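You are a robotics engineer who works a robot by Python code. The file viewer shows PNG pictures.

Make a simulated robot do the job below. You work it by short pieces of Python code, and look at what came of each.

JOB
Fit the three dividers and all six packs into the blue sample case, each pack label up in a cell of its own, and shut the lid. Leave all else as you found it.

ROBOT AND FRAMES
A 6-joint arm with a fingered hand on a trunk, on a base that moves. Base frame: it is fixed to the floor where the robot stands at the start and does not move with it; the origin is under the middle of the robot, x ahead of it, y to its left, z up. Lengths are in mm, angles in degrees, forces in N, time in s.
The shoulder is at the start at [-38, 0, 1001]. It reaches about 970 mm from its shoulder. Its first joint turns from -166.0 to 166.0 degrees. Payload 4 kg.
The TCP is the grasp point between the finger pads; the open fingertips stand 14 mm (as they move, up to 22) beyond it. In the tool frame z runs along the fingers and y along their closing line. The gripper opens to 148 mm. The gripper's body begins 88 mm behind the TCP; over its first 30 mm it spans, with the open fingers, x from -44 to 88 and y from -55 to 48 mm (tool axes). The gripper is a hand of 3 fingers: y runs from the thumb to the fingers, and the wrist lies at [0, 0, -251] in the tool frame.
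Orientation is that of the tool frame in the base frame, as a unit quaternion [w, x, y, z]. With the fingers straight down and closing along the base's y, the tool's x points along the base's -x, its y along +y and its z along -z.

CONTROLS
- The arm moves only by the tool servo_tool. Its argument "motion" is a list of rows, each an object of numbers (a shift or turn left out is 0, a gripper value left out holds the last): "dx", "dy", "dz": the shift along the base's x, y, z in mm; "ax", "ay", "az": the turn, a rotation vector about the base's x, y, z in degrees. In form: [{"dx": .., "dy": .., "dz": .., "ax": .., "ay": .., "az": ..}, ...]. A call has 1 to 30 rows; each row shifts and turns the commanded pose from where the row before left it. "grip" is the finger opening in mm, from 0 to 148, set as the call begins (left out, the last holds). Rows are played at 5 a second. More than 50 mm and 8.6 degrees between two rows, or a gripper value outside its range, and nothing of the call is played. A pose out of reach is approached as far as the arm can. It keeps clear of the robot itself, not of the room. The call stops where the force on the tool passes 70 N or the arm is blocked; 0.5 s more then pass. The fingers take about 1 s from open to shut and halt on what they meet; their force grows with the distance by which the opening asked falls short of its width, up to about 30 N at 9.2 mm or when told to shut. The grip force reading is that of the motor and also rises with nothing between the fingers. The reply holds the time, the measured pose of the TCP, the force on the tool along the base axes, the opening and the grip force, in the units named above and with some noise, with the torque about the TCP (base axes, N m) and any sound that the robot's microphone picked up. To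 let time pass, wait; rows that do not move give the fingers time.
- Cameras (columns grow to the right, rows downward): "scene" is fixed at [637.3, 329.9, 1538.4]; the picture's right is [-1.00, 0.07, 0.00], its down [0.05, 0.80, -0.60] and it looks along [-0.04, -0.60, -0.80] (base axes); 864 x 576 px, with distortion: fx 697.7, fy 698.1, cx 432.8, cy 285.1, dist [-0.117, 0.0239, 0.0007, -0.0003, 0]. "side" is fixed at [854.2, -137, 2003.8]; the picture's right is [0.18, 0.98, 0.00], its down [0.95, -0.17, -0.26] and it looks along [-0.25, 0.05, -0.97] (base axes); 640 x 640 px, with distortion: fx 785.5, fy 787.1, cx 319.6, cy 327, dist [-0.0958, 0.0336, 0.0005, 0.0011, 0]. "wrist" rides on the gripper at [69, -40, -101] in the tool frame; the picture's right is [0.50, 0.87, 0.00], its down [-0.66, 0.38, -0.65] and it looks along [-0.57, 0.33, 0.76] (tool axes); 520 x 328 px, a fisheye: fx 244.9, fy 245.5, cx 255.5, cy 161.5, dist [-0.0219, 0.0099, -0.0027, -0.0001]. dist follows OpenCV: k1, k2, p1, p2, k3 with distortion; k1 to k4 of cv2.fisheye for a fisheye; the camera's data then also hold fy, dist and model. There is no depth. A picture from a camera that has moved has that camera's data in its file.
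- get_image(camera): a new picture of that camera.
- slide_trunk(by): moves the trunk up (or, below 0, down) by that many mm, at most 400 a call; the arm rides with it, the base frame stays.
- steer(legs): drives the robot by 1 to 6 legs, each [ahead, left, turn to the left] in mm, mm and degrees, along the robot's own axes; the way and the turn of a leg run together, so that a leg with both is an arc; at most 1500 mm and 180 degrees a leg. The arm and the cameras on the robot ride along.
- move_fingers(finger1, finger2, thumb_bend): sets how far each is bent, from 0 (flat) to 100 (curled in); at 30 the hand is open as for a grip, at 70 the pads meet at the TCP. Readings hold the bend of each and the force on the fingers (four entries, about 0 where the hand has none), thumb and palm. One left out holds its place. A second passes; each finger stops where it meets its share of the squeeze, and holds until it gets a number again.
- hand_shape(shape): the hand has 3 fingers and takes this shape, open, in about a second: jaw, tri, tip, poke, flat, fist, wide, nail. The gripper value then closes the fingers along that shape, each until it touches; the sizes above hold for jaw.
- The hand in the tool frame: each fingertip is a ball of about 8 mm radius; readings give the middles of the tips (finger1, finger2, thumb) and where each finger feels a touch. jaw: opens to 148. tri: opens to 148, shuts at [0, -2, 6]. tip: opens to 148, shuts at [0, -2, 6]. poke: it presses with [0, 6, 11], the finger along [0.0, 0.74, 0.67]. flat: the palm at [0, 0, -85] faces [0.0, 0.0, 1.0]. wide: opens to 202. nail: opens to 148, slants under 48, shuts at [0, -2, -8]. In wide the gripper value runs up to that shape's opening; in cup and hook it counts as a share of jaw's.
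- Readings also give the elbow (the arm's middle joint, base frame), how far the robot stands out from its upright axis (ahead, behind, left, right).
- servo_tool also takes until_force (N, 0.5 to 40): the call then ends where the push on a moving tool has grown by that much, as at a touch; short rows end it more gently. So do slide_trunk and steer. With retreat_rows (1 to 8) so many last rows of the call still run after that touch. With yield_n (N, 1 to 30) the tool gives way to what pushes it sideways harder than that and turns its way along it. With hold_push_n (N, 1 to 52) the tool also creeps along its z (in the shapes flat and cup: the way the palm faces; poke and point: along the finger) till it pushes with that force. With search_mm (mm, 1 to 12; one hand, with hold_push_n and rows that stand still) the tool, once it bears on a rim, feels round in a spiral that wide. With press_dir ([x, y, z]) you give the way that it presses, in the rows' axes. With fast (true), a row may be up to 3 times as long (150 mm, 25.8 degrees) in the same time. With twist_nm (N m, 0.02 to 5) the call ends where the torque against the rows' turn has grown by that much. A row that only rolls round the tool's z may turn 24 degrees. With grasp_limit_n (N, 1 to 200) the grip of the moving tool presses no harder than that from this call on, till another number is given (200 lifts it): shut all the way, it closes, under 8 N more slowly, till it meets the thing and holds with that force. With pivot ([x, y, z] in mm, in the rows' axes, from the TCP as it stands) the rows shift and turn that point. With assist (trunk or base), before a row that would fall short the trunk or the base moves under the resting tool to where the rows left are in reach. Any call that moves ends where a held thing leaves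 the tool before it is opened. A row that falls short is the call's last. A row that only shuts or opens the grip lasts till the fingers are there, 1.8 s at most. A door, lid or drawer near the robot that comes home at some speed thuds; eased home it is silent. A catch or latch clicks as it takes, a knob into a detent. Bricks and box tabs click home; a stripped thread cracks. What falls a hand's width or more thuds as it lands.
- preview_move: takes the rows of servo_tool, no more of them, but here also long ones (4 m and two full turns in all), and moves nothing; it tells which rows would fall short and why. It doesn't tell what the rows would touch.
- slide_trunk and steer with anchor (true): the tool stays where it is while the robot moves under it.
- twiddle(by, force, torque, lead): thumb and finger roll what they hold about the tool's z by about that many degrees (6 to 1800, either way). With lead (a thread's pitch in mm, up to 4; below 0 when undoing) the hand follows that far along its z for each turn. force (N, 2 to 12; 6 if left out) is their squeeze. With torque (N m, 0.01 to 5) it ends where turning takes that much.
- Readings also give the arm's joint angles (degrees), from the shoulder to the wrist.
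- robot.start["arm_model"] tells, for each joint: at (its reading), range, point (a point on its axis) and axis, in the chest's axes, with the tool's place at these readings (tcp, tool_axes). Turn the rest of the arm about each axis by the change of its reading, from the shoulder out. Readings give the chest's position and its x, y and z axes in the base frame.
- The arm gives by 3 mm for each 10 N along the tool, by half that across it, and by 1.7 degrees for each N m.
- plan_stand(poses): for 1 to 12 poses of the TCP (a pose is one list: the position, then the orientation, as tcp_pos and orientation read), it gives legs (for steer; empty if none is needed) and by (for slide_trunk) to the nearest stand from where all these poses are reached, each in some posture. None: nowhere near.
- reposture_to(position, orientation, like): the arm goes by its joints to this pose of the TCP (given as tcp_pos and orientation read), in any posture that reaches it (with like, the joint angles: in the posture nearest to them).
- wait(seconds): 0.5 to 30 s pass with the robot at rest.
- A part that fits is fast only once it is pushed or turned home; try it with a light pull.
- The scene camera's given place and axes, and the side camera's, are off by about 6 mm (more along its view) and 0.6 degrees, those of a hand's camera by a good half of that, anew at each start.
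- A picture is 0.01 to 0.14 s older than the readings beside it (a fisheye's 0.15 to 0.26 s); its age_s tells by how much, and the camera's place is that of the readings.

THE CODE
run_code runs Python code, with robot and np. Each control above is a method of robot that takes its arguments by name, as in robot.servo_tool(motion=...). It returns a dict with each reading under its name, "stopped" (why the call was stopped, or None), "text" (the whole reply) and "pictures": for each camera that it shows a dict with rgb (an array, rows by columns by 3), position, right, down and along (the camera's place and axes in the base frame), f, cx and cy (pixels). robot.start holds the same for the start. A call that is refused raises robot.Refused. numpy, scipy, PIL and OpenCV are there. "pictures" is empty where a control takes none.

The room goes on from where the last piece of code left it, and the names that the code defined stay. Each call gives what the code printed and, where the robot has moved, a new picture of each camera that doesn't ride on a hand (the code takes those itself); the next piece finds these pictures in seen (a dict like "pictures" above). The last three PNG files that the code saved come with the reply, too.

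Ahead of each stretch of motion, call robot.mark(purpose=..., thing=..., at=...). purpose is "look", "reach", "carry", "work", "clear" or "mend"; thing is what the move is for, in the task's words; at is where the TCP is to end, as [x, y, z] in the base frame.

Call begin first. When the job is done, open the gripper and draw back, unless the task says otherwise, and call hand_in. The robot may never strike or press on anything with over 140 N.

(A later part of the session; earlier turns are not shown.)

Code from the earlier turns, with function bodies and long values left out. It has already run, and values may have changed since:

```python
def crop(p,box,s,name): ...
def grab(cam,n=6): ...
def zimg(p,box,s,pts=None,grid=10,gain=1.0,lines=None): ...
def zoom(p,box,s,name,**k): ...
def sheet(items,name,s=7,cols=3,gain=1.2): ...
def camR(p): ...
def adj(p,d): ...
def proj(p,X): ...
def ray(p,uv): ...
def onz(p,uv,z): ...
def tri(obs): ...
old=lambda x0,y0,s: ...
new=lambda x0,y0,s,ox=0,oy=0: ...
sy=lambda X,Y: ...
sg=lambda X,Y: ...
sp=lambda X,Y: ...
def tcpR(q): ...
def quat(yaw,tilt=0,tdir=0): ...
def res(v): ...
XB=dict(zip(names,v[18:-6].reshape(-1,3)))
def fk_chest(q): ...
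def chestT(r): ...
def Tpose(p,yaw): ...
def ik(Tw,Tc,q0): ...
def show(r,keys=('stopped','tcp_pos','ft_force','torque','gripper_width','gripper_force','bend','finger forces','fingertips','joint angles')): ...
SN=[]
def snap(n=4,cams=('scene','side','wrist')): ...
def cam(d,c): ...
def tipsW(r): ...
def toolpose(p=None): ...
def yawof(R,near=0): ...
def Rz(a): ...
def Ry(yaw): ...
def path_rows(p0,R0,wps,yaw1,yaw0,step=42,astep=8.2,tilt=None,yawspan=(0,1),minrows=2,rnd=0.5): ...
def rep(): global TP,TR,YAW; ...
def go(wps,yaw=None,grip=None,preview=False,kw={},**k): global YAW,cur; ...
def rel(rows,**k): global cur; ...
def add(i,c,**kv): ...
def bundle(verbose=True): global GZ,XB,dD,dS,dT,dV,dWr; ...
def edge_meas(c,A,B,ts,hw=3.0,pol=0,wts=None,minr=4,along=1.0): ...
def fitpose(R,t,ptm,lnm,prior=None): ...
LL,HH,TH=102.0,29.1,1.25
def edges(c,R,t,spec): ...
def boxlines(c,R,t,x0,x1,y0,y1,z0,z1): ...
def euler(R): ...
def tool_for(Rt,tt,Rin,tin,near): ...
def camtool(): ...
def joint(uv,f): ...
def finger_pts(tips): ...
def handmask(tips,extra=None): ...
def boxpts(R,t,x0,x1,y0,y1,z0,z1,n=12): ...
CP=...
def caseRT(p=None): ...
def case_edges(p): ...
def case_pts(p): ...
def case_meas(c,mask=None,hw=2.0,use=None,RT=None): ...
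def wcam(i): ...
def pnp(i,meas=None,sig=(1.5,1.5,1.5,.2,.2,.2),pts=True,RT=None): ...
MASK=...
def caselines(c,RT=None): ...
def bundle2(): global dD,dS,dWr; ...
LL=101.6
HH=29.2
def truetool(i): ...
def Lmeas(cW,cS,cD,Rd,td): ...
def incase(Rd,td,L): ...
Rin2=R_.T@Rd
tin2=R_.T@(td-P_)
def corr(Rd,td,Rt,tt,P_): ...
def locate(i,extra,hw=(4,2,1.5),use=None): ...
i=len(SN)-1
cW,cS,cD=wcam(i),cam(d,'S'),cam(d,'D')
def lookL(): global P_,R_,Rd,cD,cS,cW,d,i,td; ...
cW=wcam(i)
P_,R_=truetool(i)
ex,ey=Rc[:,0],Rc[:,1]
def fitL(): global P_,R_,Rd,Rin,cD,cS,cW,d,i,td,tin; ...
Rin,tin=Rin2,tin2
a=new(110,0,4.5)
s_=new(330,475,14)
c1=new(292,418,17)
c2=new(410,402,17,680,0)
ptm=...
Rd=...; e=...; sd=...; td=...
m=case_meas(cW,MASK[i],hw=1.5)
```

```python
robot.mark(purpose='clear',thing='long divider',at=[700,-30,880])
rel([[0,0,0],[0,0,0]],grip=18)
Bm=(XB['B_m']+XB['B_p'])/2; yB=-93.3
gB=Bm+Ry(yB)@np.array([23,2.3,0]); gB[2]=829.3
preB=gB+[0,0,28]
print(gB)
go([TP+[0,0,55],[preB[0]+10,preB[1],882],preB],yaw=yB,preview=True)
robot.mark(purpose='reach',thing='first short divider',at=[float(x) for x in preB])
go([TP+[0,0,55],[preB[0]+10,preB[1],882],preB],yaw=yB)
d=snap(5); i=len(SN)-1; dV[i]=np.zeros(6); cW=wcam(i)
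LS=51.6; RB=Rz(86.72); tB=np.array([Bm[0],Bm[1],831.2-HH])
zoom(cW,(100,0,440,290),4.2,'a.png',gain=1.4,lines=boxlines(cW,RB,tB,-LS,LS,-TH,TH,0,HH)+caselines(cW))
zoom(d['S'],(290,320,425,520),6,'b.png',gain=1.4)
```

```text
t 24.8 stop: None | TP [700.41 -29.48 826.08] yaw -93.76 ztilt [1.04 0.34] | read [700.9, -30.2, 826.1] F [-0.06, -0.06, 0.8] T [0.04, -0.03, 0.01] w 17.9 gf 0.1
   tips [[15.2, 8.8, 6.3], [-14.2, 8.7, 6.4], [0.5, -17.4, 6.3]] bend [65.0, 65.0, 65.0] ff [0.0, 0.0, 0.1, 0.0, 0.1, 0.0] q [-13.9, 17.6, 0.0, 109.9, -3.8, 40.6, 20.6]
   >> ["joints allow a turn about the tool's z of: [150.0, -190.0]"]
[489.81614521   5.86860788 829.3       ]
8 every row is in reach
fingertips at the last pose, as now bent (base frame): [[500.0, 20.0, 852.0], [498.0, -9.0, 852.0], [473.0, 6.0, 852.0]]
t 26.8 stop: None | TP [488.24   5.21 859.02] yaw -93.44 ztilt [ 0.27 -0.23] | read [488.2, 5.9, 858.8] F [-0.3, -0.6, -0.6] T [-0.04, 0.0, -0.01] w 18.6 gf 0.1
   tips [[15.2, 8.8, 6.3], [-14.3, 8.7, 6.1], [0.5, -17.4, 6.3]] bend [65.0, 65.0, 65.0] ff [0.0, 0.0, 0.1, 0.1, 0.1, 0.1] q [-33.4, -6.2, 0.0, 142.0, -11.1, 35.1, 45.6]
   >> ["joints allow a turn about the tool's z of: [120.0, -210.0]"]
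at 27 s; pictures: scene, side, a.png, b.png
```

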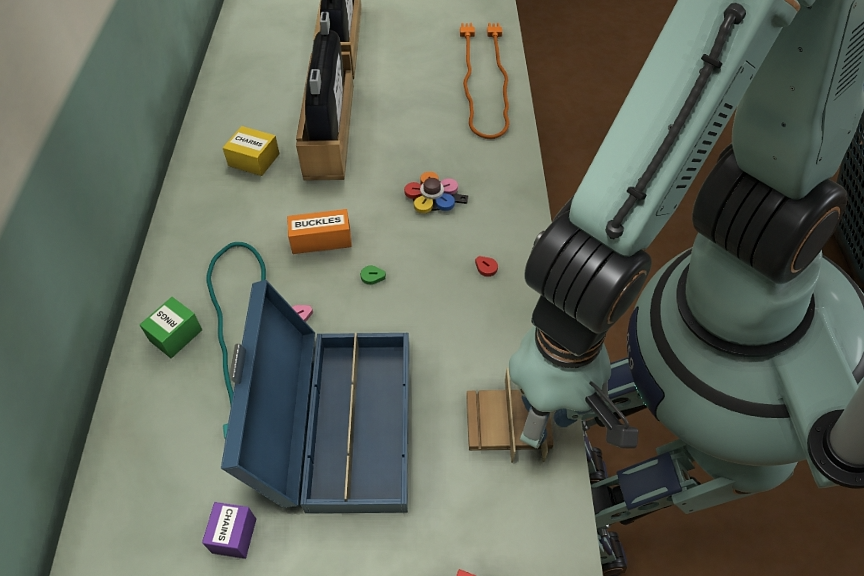

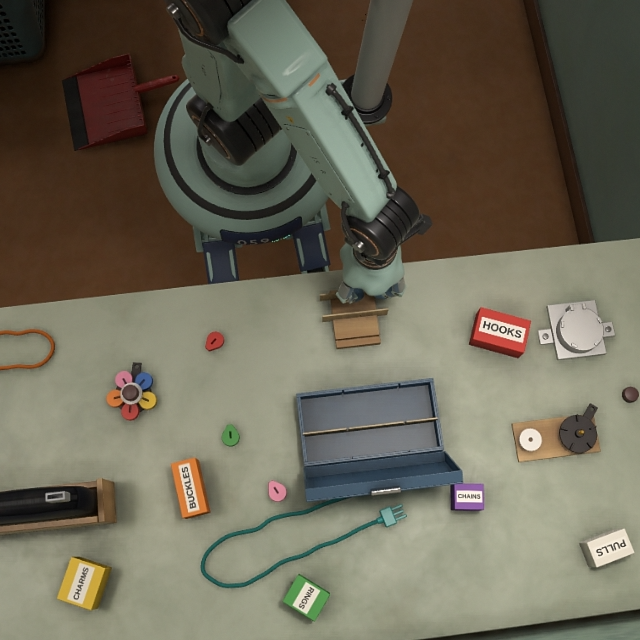

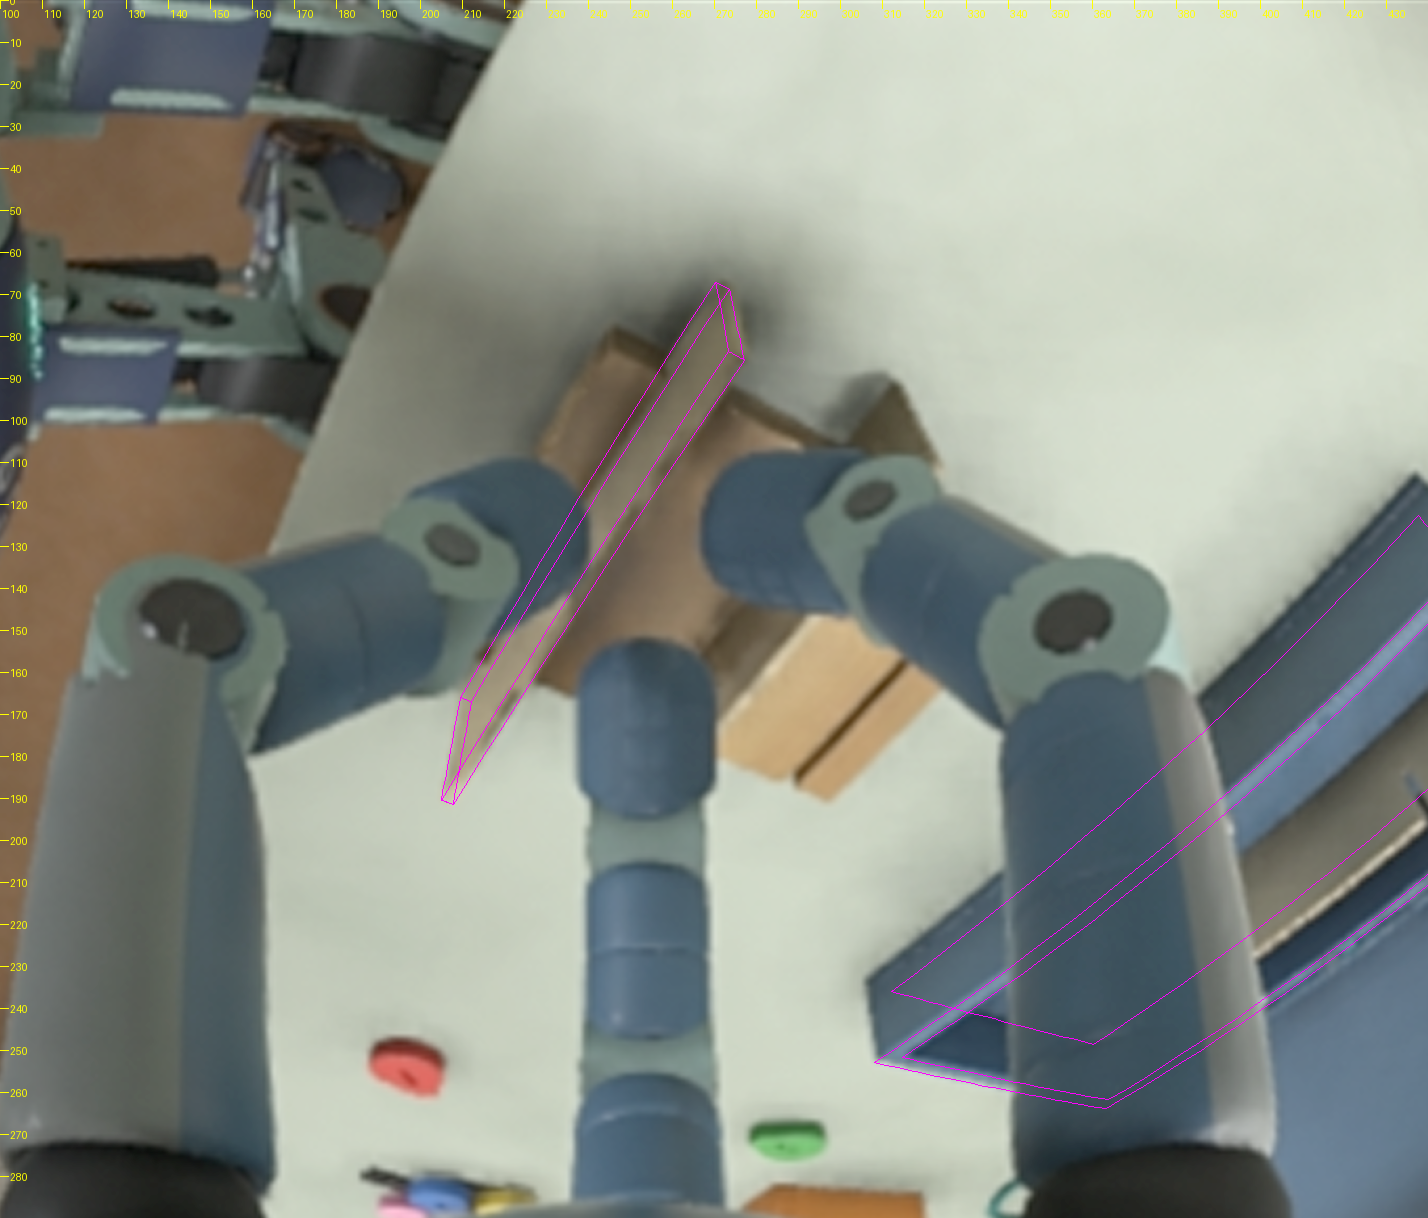

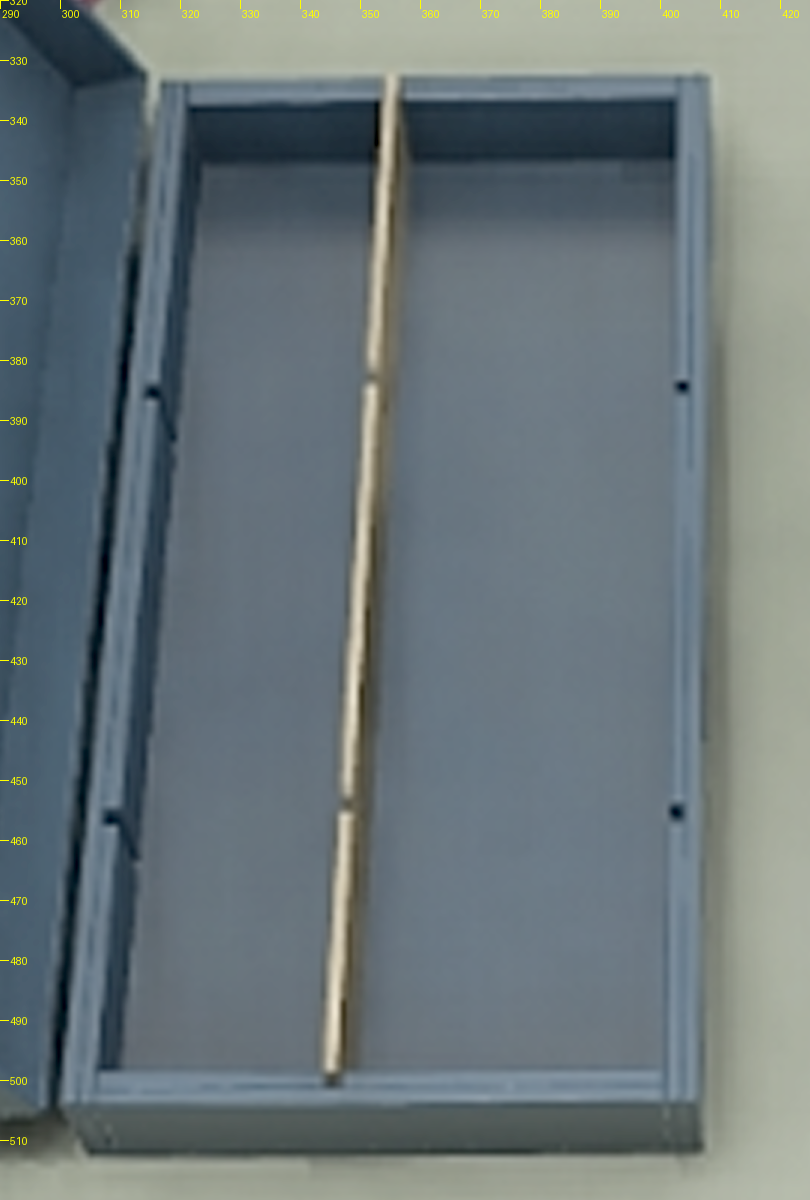

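```python
robot.mark(purpose='reach',thing='first short divider',at=[float(x) for x in gB])
go([gB],yaw=yB,step=12)
rel([[0,0,0]]*3,grip=0)
robot.mark(purpose='carry',thing='first short divider',at=[float(x) for x in gB+[0,0,42]])
rel([[0,0,4],[0,0,8],[0,0,12],[0,0,12],[0,0,7]])
d=snap(5); i=len(SN)-1; dV[i]=np.zeros(6); cW,cS,cD=wcam(i),cam(d,'S'),cam(d,'D'); P_,R_=truetool(i)
# short divider frame: x toward its short (hinge-side) part, origin at the middle of the bottom edge
Rin=np.array([[-1,0,0],[0,1,0],[0,0,-1.]]); tin=np.array([-23,-2.3,26.0])
Rd=R_@Rin; td=P_+R_@tin
zoom(cW,(170,40,340,240),6.5,'a.png',gain=1.4)
zoom(cS,(500,340,600,470),8,'b.png',gain=1.4)
zoom(cD,(305,260,415,330),10,'c.png',gain=1.4)
```

```text
t 27.9 stop: None | TP [490.98   5.8  827.56] yaw -93.39 ztilt [-0.25  0.37] | read [491.4, 6.2, 827.4] F [0.1, 0.4, -0.6] T [0.02, 0.0, 0.01] w 18.6 gf 0.0
   tips [[15.2, 8.8, 6.3], [-14.3, 8.7, 6.1], [0.5, -17.4, 6.3]] bend [65.0, 65.0, 65.0] ff [0.0, 0.1, 0.0, 0.1, 0.0, 0.1] q [-31.7, -1.1, 0.0, 143.0, -11.0, 28.9, 44.5]
   >> ["joints allow a turn about the tool's z of: [120.0, -210.0]"]
t 29.5 stop: None | TP [490.67   5.89 827.56] yaw -93.40 ztilt [-0.25  0.37] | read [491.1, 6.3, 827.5] F [0.03, -0.13, 0.09] T [-0.02, 0.05, 0.01] w 2.4 gf 30.3
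   tips [[4.4, 3.4, 5.1], [-4.8, 3.2, 5.1], [0.6, -8.4, 5.3]] bend [71.0, 71.0, 69.0] ff [0.1, 0.0, 0.1, 0.1, 28.2, 0.1] q [-31.8, -1.1, 0.0, 143.0, -11.0, 28.9, 44.5]
   >> ['touch: [-, -, [0.2, -3.8, 4.9]]', "joints allow a turn about the tool's z of: [120.0, -210.0]"]
t 31.0 stop: None | TP [490.23   5.68 870.36] yaw -93.38 ztilt [-0.28  0.35] | read [490.9, 5.6, 870.4] F [0.3, 1.3, -0.3] T [0.0, 0.0, 0.01] w 2.4 gf 30.0
   tips [[4.4, 3.4, 5.1], [-4.8, 3.2, 5.1], [0.6, -8.4, 5.3]] bend [71.0, 71.0, 69.0] ff [0.0, 0.1, 0.1, 0.0, 27.9, 0.1] q [-32.7, -7.6, 0.0, 140.6, -8.9, 37.9, 42.8]
   >> ['touch: [-, -, [0.0, -3.7, 5.3]]', "joints allow a turn about the tool's z of: [130.0, -210.0]"]
at 31 s; pictures: scene, side, a.png, b.png, c.png
```

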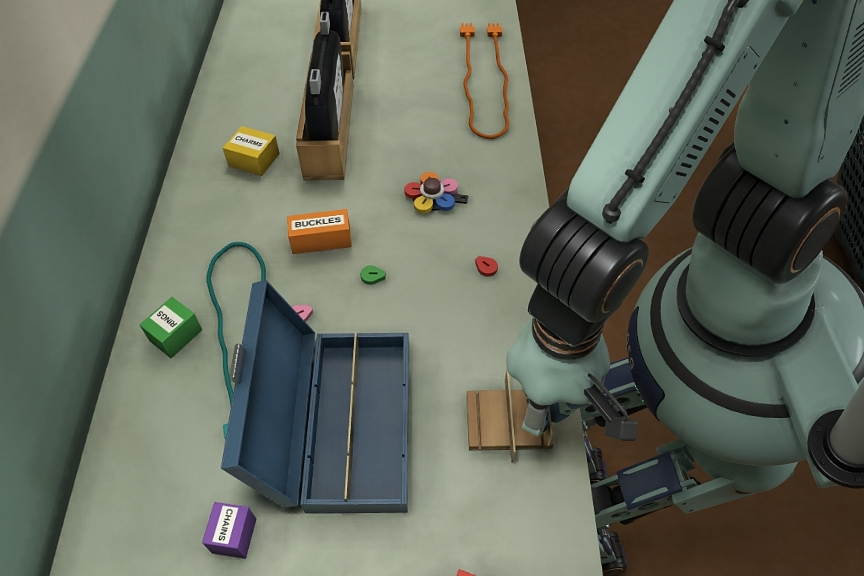

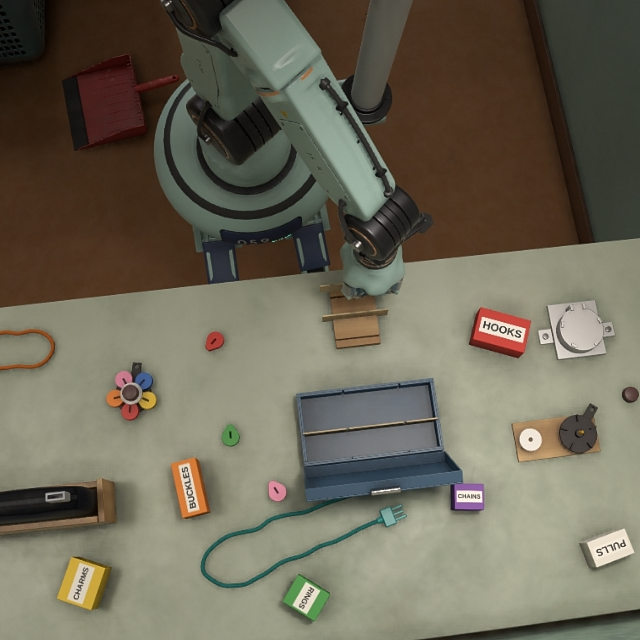

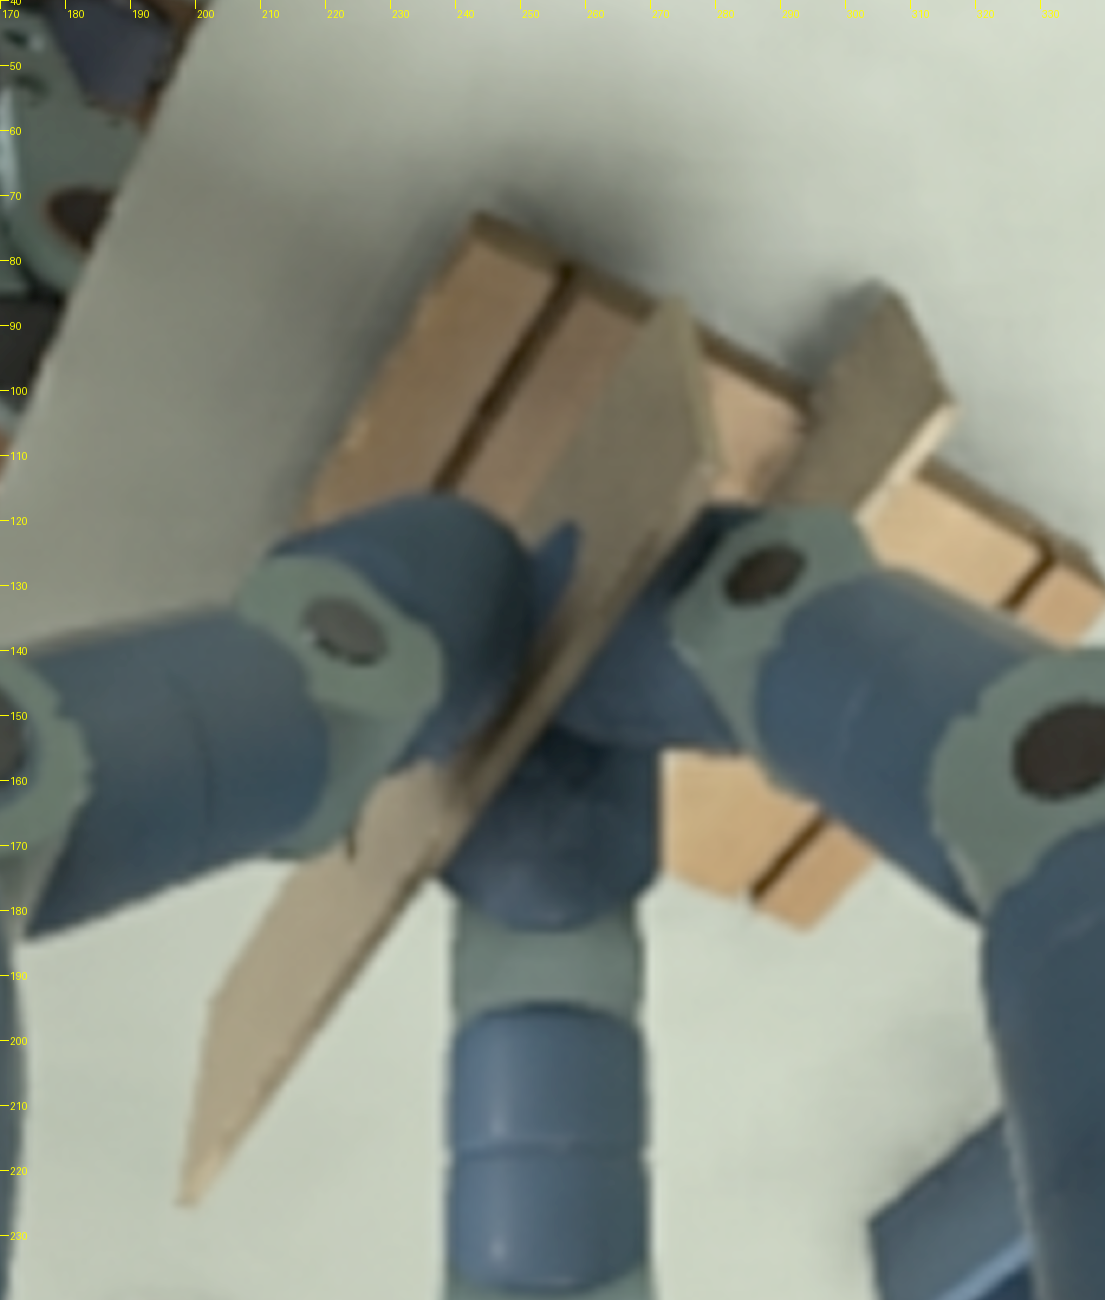

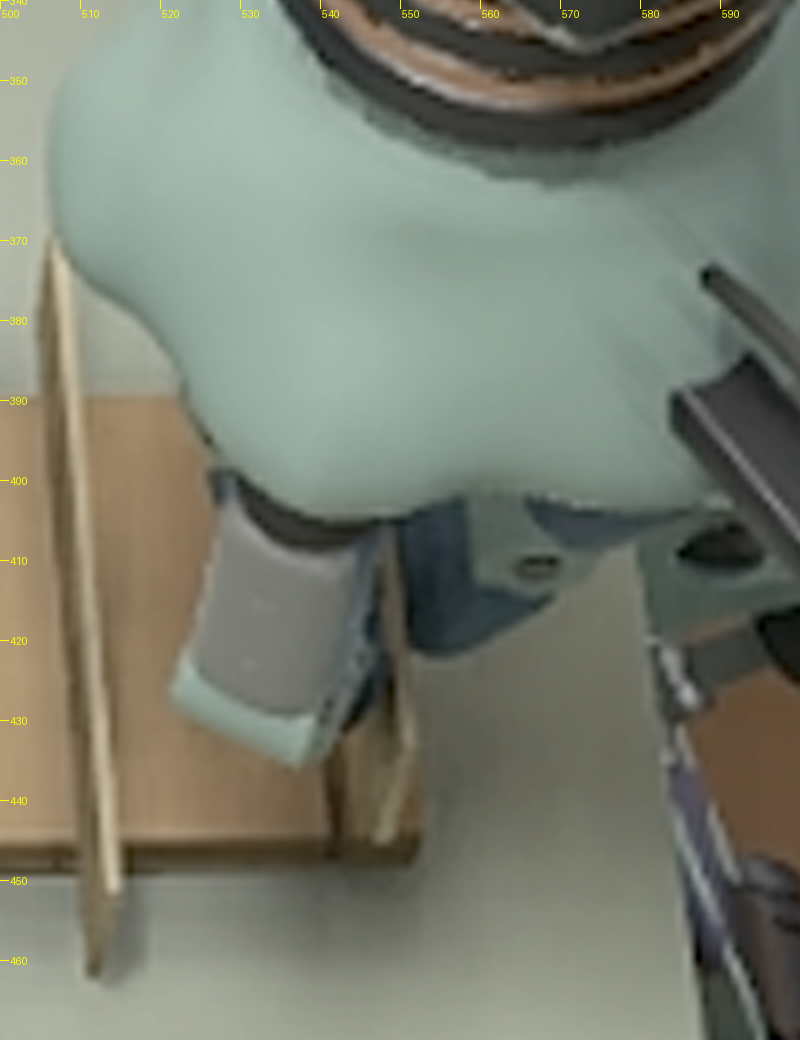

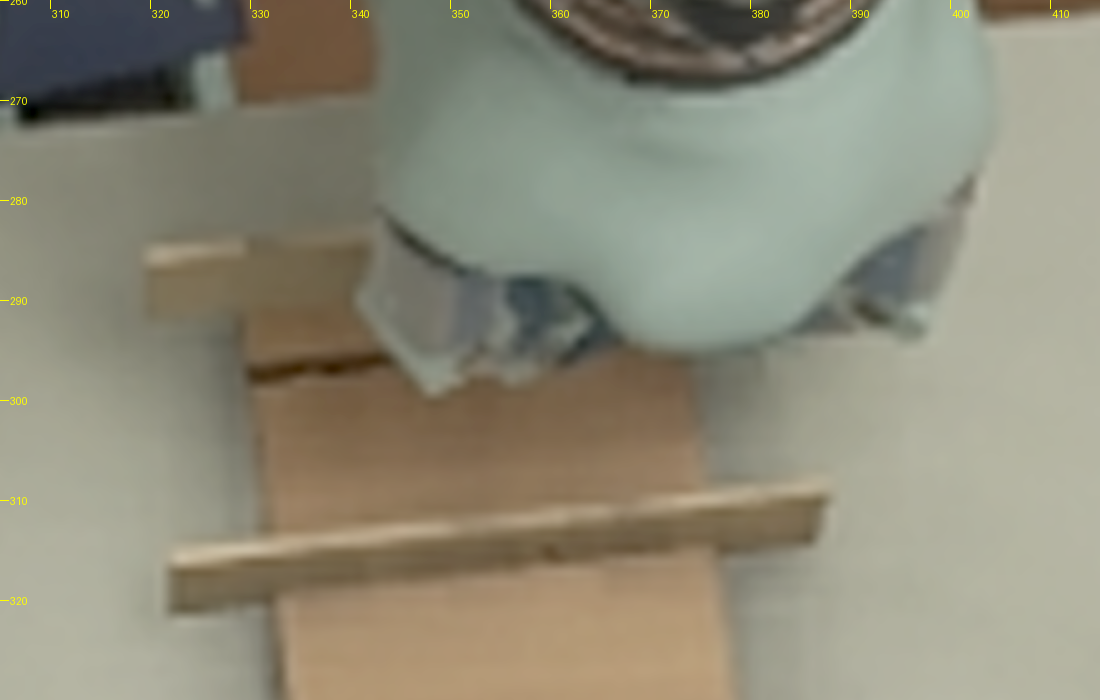

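```python
a=new(170,40,6.5); s_=new(500,340,8); c_=new(305,260,10)
def Smeas(cW,Rd,td):
    return edges(cW,Rd,td,[((-LS,-TH,0),(LS,-TH,0),np.r_[np.linspace(.04,.22,5),np.linspace(.75,.96,6)],dict(hw=2,minr=3)),((-LS,TH,HH),(LS,TH,HH),np.linspace(.56,.96,9),dict(hw=1.5)),
       ((LS,-TH,0),(LS,-TH,HH),np.linspace(.15,.85,6),dict(hw=2)),((-LS,TH,0),(-LS,TH,HH),np.linspace(.3,.8,4),dict(hw=1.5,minr=3))])
ptm=[(cW,a(186,1207),(LS,0,HH),.7),(cW,a(211,998),(LS,-TH,0),.7),(cW,a(672,296),(-LS,0,0),1),(cW,a(713,468),(-LS,0,HH),1),
 (cS,s_(410,745),(-LS,0,HH),1),(cS,s_(383,843),(-LS,0,0),1),(cD,c_(145,257),(LS,0,HH),1),(cD,c_(148,318),(LS,TH,0),1)]
Rd,td,e,sd=fitpose(Rd,td,ptm,[],prior=[2,.5,2,1.5,1.5,.4]); print(e.round(1))
for it in range(2):
    ln=Smeas(cW,Rd,td); Rd,td,e,sd=fitpose(Rd,td,ptm,ln,prior=[2,.5,2,1.5,1.5,.4])
print(e.round(1),sd.round(2)); Rin=R_.T@Rd; tin=R_.T@(td-P_); print(tin.round(2),Rin.round(3))
zoom(cW,(170,60,320,240),6.5,'a.png',gain=1.4,lines=boxlines(cW,Rd,td,-LS,LS,-TH,TH,0,HH),pts=[m[1] for m in ln])
Rc,tc=caseRT()
p,y,tl=tool_for(Rc,tc+Rc@np.array([0,CP['s1'],12]),Rin,tin,0); print(p,y,tl)
```

```text
[ 0.4 -1.1 -0.3  0.7  0.4  0.9 -0.6 -0.1  0.1  0.5  0.4  0.   0.4  0.2  0.1  0.5 -0.3 -0.1  1.1 -0.6 -0.2 -0.3]
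[ 0.1 -1.4 -0.2  0.4  1.1  0.6 -0.3 -0.6  0.3  0.8  0.3  0.3  0.6 -0.   0.4  0.4  0.4 -0.3 -0.  -0.1  0.2  0.1 -0.1 -0.1  0.  -0.2  0.4  0.5  0.3  0.1  0.1
  0.   0.2 -0.3 -0.2 -0.1  0.2 -0.1 -0.3 -0.1 -0.1 -0.3 -0.2 -0.2 -0.2  0.  -0.  -0.  -0.  -0.  -0. ] [0.44 0.19 0.62 0.34 0.46 0.14]
[-21.91  -2.28  23.72] [[-1.    -0.004  0.004]
 [-0.004  1.     0.007]
 [-0.004  0.007 -1.   ]]
[666.94900572 -59.79842628 862.35549204] -3.1490150150450544 [ 0.38775413  0.20780077 -0.00075021]
at 31 s; pictures: a.png
```

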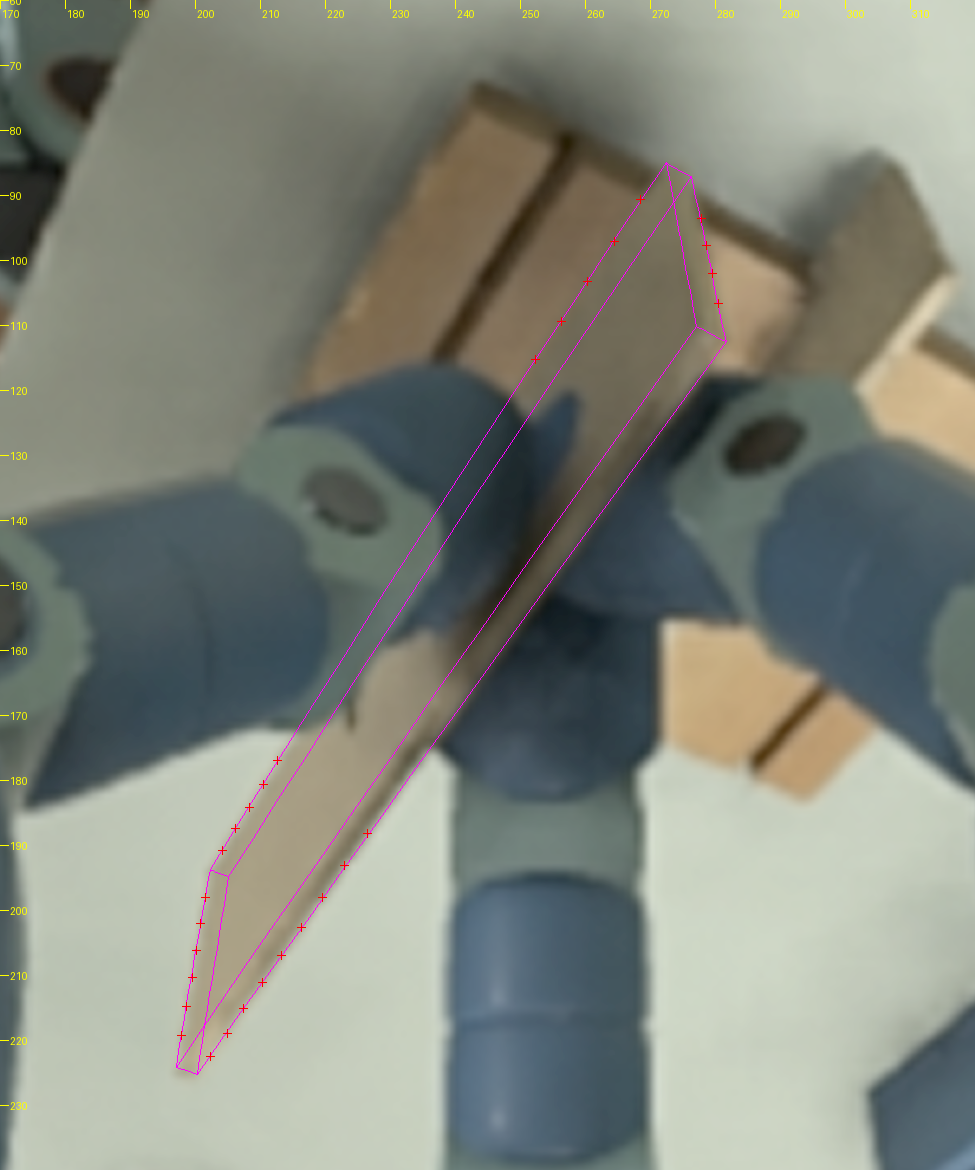

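```python
p[2]-=1.5
robot.mark(purpose='carry',thing='first short divider',at=[float(x) for x in p])
go([[p[0]-20,p[1]+6,874],p],yaw=y,tilt=tl,yawspan=(0,0.92))
def longbox(P_,R_):
    Rc,tc=caseRT(); return (boxpts(Rc@Rz(90),tc+Rc@np.array([CP['sx'],0,-23]),-102,102,-1.3,1.3,0,29.5,n=20)-P_)@R_
def fitS(show=True,others=()):
    global cW,cS,cD,P_,R_,Rd,td,d,i
    d=snap(5); i=len(SN)-1; dV[i]=np.zeros(6); P_,R_=truetool(i)
    m=locate(i,[boxpts(Rin,tin,-LS,LS,-TH,TH,0,HH),longbox(P_,R_)]+[(o-P_)@R_ for o in others],hw=(5,3,2,1.5))
    cW,cS,cD=wcam(i),cam(d,'S'),cam(d,'D'); P_,R_=truetool(i); Rd=R_@Rin; td=P_+R_@tin; incase(Rd,td,LS)
    Rc,tc=caseRT(); sp_=[tc+Rc@q for k,q in case_pts(CP).items() if k[0]=='s']
    zoom(cW,(90,0,430,270),4.3,'a.png',gain=1.4,lines=boxlines(cW,Rd,td,-LS,LS,-TH,TH,0,HH)+caselines(cW),pts=[q for _,q in m]+list(proj(cW,sp_)))
fitS(); print(CP['s1'])
zoom(cS,(295,340,420,420),9,'b.png',gain=1.4,lines=boxlines(cS,Rd,td,-LS,LS,-TH,TH,0,HH))
```

```text
t 34.1 stop: None | TP [668.92 -60.1  862.47] yaw -2.93 ztilt [0.36 0.41] | read [667.7, -59.4, 861.9] F [0.8, 0.4, 0.2] T [-0.01, -0.01, 0.01] w 2.4 gf 30.3
   tips [[4.4, 3.4, 5.1], [-4.8, 3.2, 5.1], [0.6, -8.4, 5.3]] bend [71.0, 71.0, 69.0] ff [0.1, 0.0, 0.0, 0.0, 27.8, 0.1] q [-11.3, 9.8, 0.0, 115.5, -2.8, 43.4, -73.7]
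   >> ['touch: [-, -, [0.6, -4.2, 4.8]]', "joints allow a turn about the tool's z of: [240.0, -90.0]"]
view 14 n 80 rms 0.47 dV [ 1.09 -1.3  -0.38 -0.15  0.01 -0.11]
ends in case frame: bottom [[-50.68, -34.04, 11.37], [52.51, -33.5, 12.69]] top [[-51.06, -34.07, 40.57], [52.14, -33.54, 41.89]] [ 0.3  -0.73  0.07]
-34.18899580539736
at 34 s; pictures: scene, side, a.png, b.png
```

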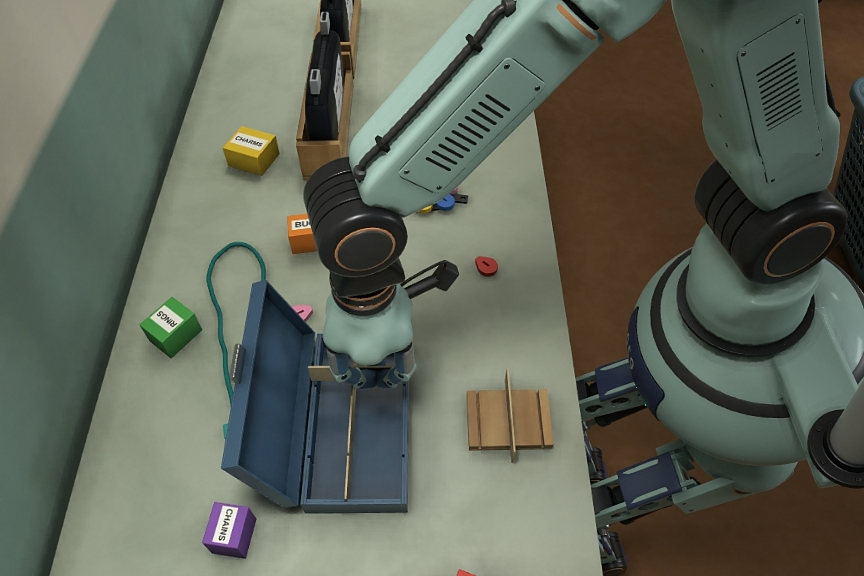

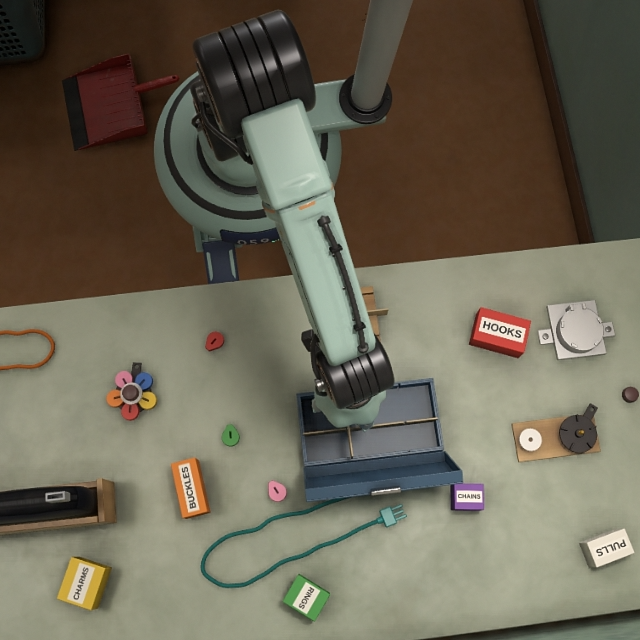

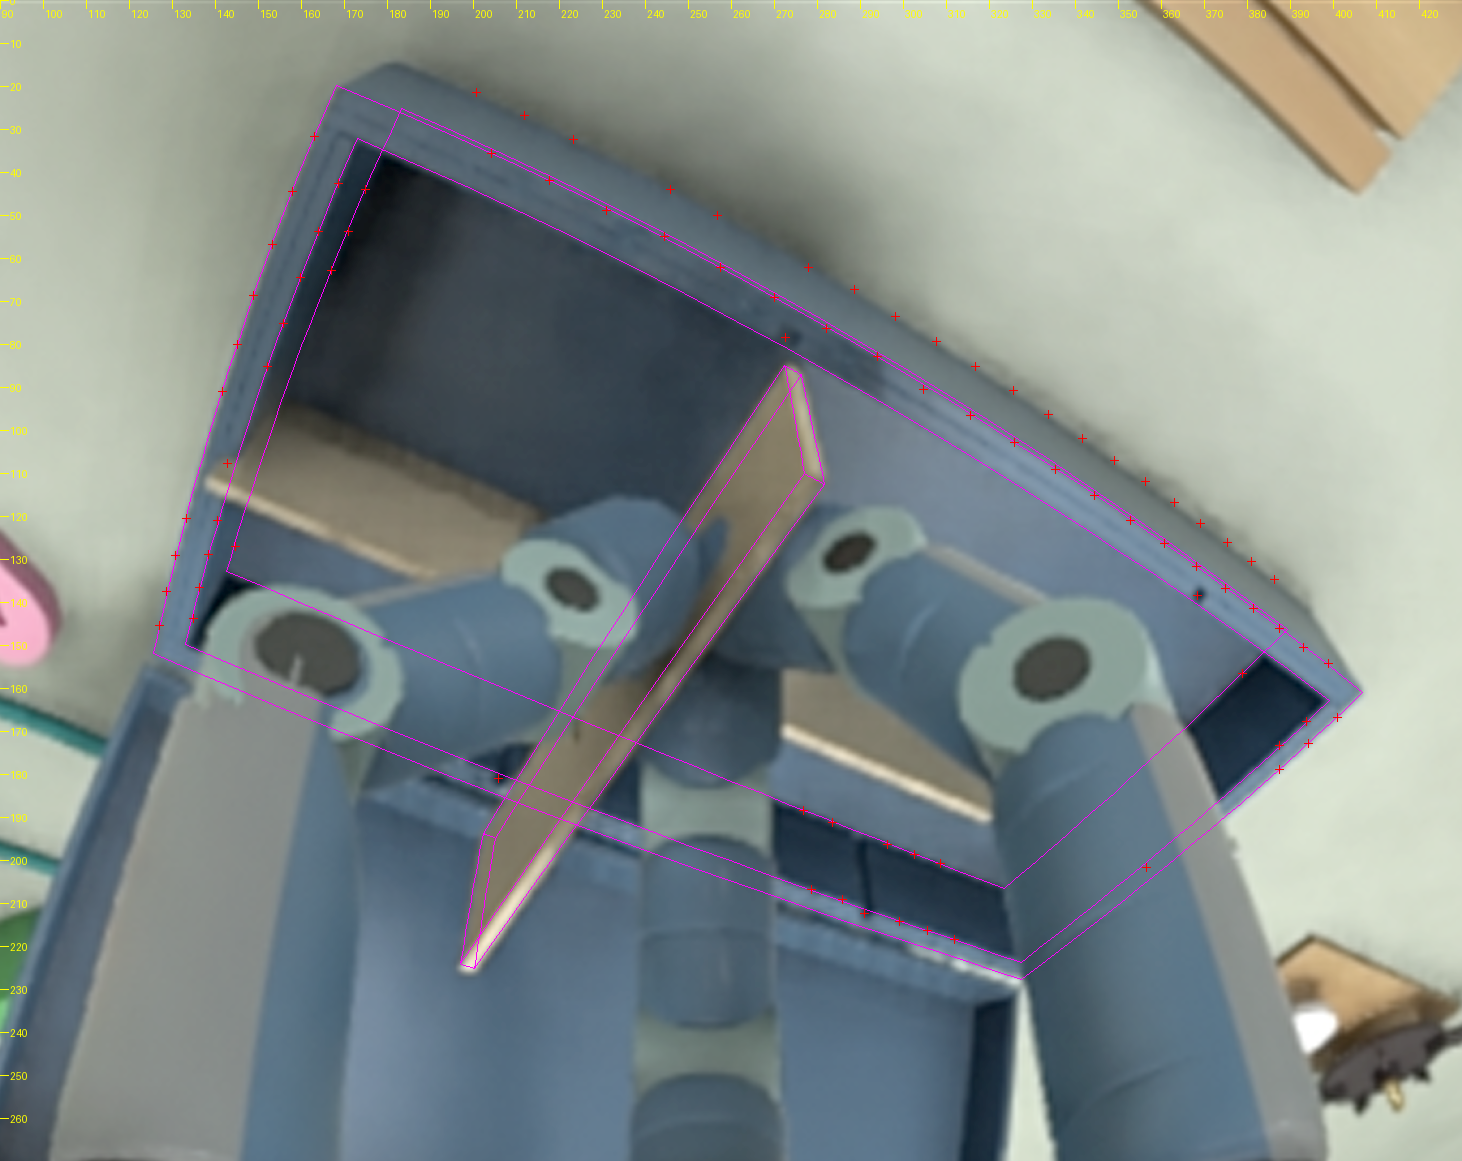

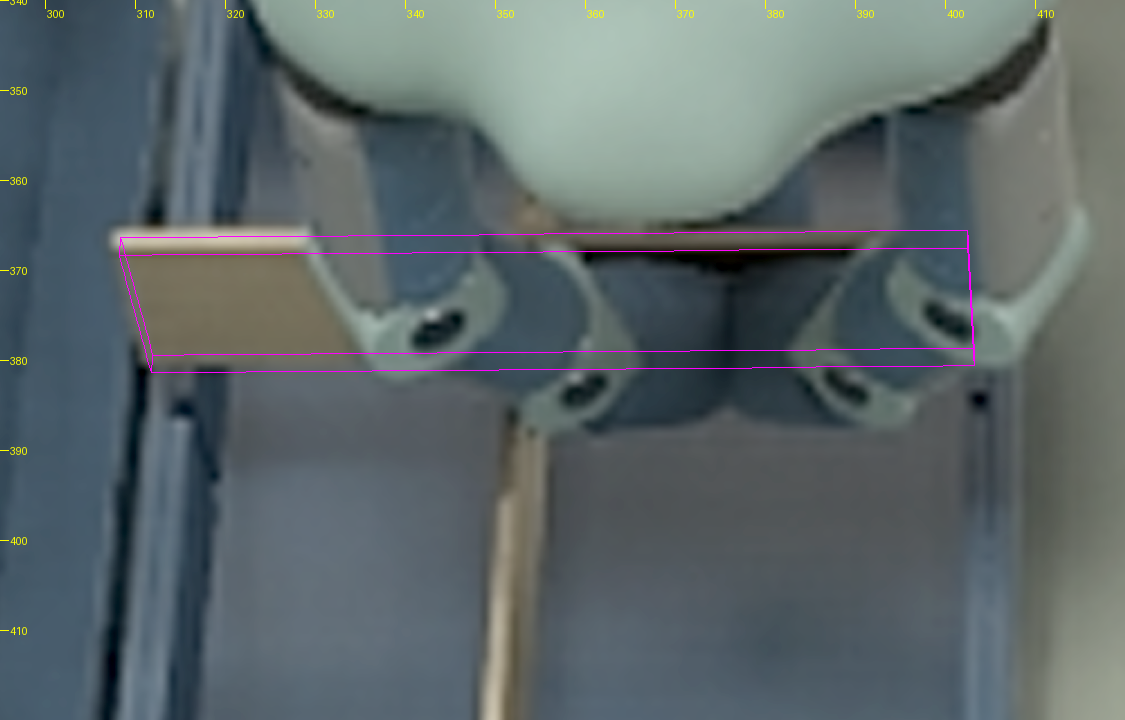

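```python
zoom(cD,(330,405,375,470),14,'b.png',gain=1.4,lines=boxlines(cD,Rd,td,-LS,LS,-TH,TH,0,HH))
def Smeas_all(cW,cS,cD,Rd,td):
    ln=edges(cW,Rd,td,[((-LS,-TH,0),(LS,-TH,0),np.r_[np.linspace(.04,.22,5),np.linspace(.75,.96,6)],dict(hw=2,minr=3)),((-LS,TH,HH),(LS,TH,HH),np.linspace(.56,.96,9),dict(hw=1.5)),
       ((LS,-TH,0),(LS,-TH,HH),np.linspace(.15,.85,6),dict(hw=2,minr=3)),((-LS,TH,0),(-LS,TH,HH),np.linspace(.2,.8,5),dict(hw=1.5,minr=3))])
    k=dict(hw=1.8,wts=(.7,0,-.7),minr=2)
    ln+=[m[:4]+(.3,) for m in edges(cS,Rd,td,[((-LS,-TH,HH),(LS,-TH,HH),np.linspace(.82,.97,5),k),((-LS,TH,0),(LS,TH,0),np.linspace(.8,.96,5),k),((LS,TH,0),(LS,TH,HH),np.linspace(.2,.85,5),k)])]
    ln+=[m[:4]+(.4,) for m in edges(cD,Rd,td,[((-LS,TH,HH),(LS,TH,HH),np.linspace(.7,.93,6),k)])]
    return ln
for it in range(2):
    ln=Smeas_all(cW,cS,cD,Rd,td); Rd,td,e,sd=fitpose(Rd,td,[],ln,prior=[2,1,2,1.5,1.5,.5])
print(e.round(1),sd.round(2)); incase(Rd,td,LS); print((R_.T@(td-P_)).round(2),(R_.T@Rd).round(3))
sheet([(cS,(300,355,345,395),[m[1] for m in ln if m[0] is cS],boxlines(cS,Rd,td,-LS,LS,-TH,TH,0,HH))],'c.png',s=16,cols=1)
zoom(cW,(180,60,310,240),7,'a.png',gain=1.6,lines=boxlines(cW,Rd,td,-LS,LS,-TH,TH,0,HH),pts=[m[1] for m in ln if m[0] is cW])
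```

```text
[ 0.3  0.1  0.2  0.3  0.3  0.7  0.7  0.   0.3  0.4 -1.7 -0.1  0.5 -0.   0.1  0.3 -0.1  0.2  0.1 -0.7 -1.1 -1.2 -1.1 -1.3 -0.8 -0.6 -0.7 -0.1 -0.1  0.8  0.8
  0.6 -0.2 -0.1  0.2  0.4 -0.   0.  -0.4 -0.5 -0.4 -0.6 -0.8 -1.   0.5  0.5  0.5  0.2  0.4  0.1  0.   0.  -0.1 -0.  -0.1 -0.1] [0.26 0.13 0.36 0.31 0.51 0.14]
ends in case frame: bottom [[-49.48, -33.48, 9.43], [53.59, -33.94, 14.58]] top [[-50.94, -33.6, 38.6], [52.13, -34.05, 43.74]] [-0.25 -2.86  0.24]
[-23.05  -2.23  23.76] [[-0.999 -0.014  0.041]
 [-0.013  1.     0.004]
 [-0.041  0.004 -0.999]]
at 34 s; pictures: b.png, c.png, a.png
```

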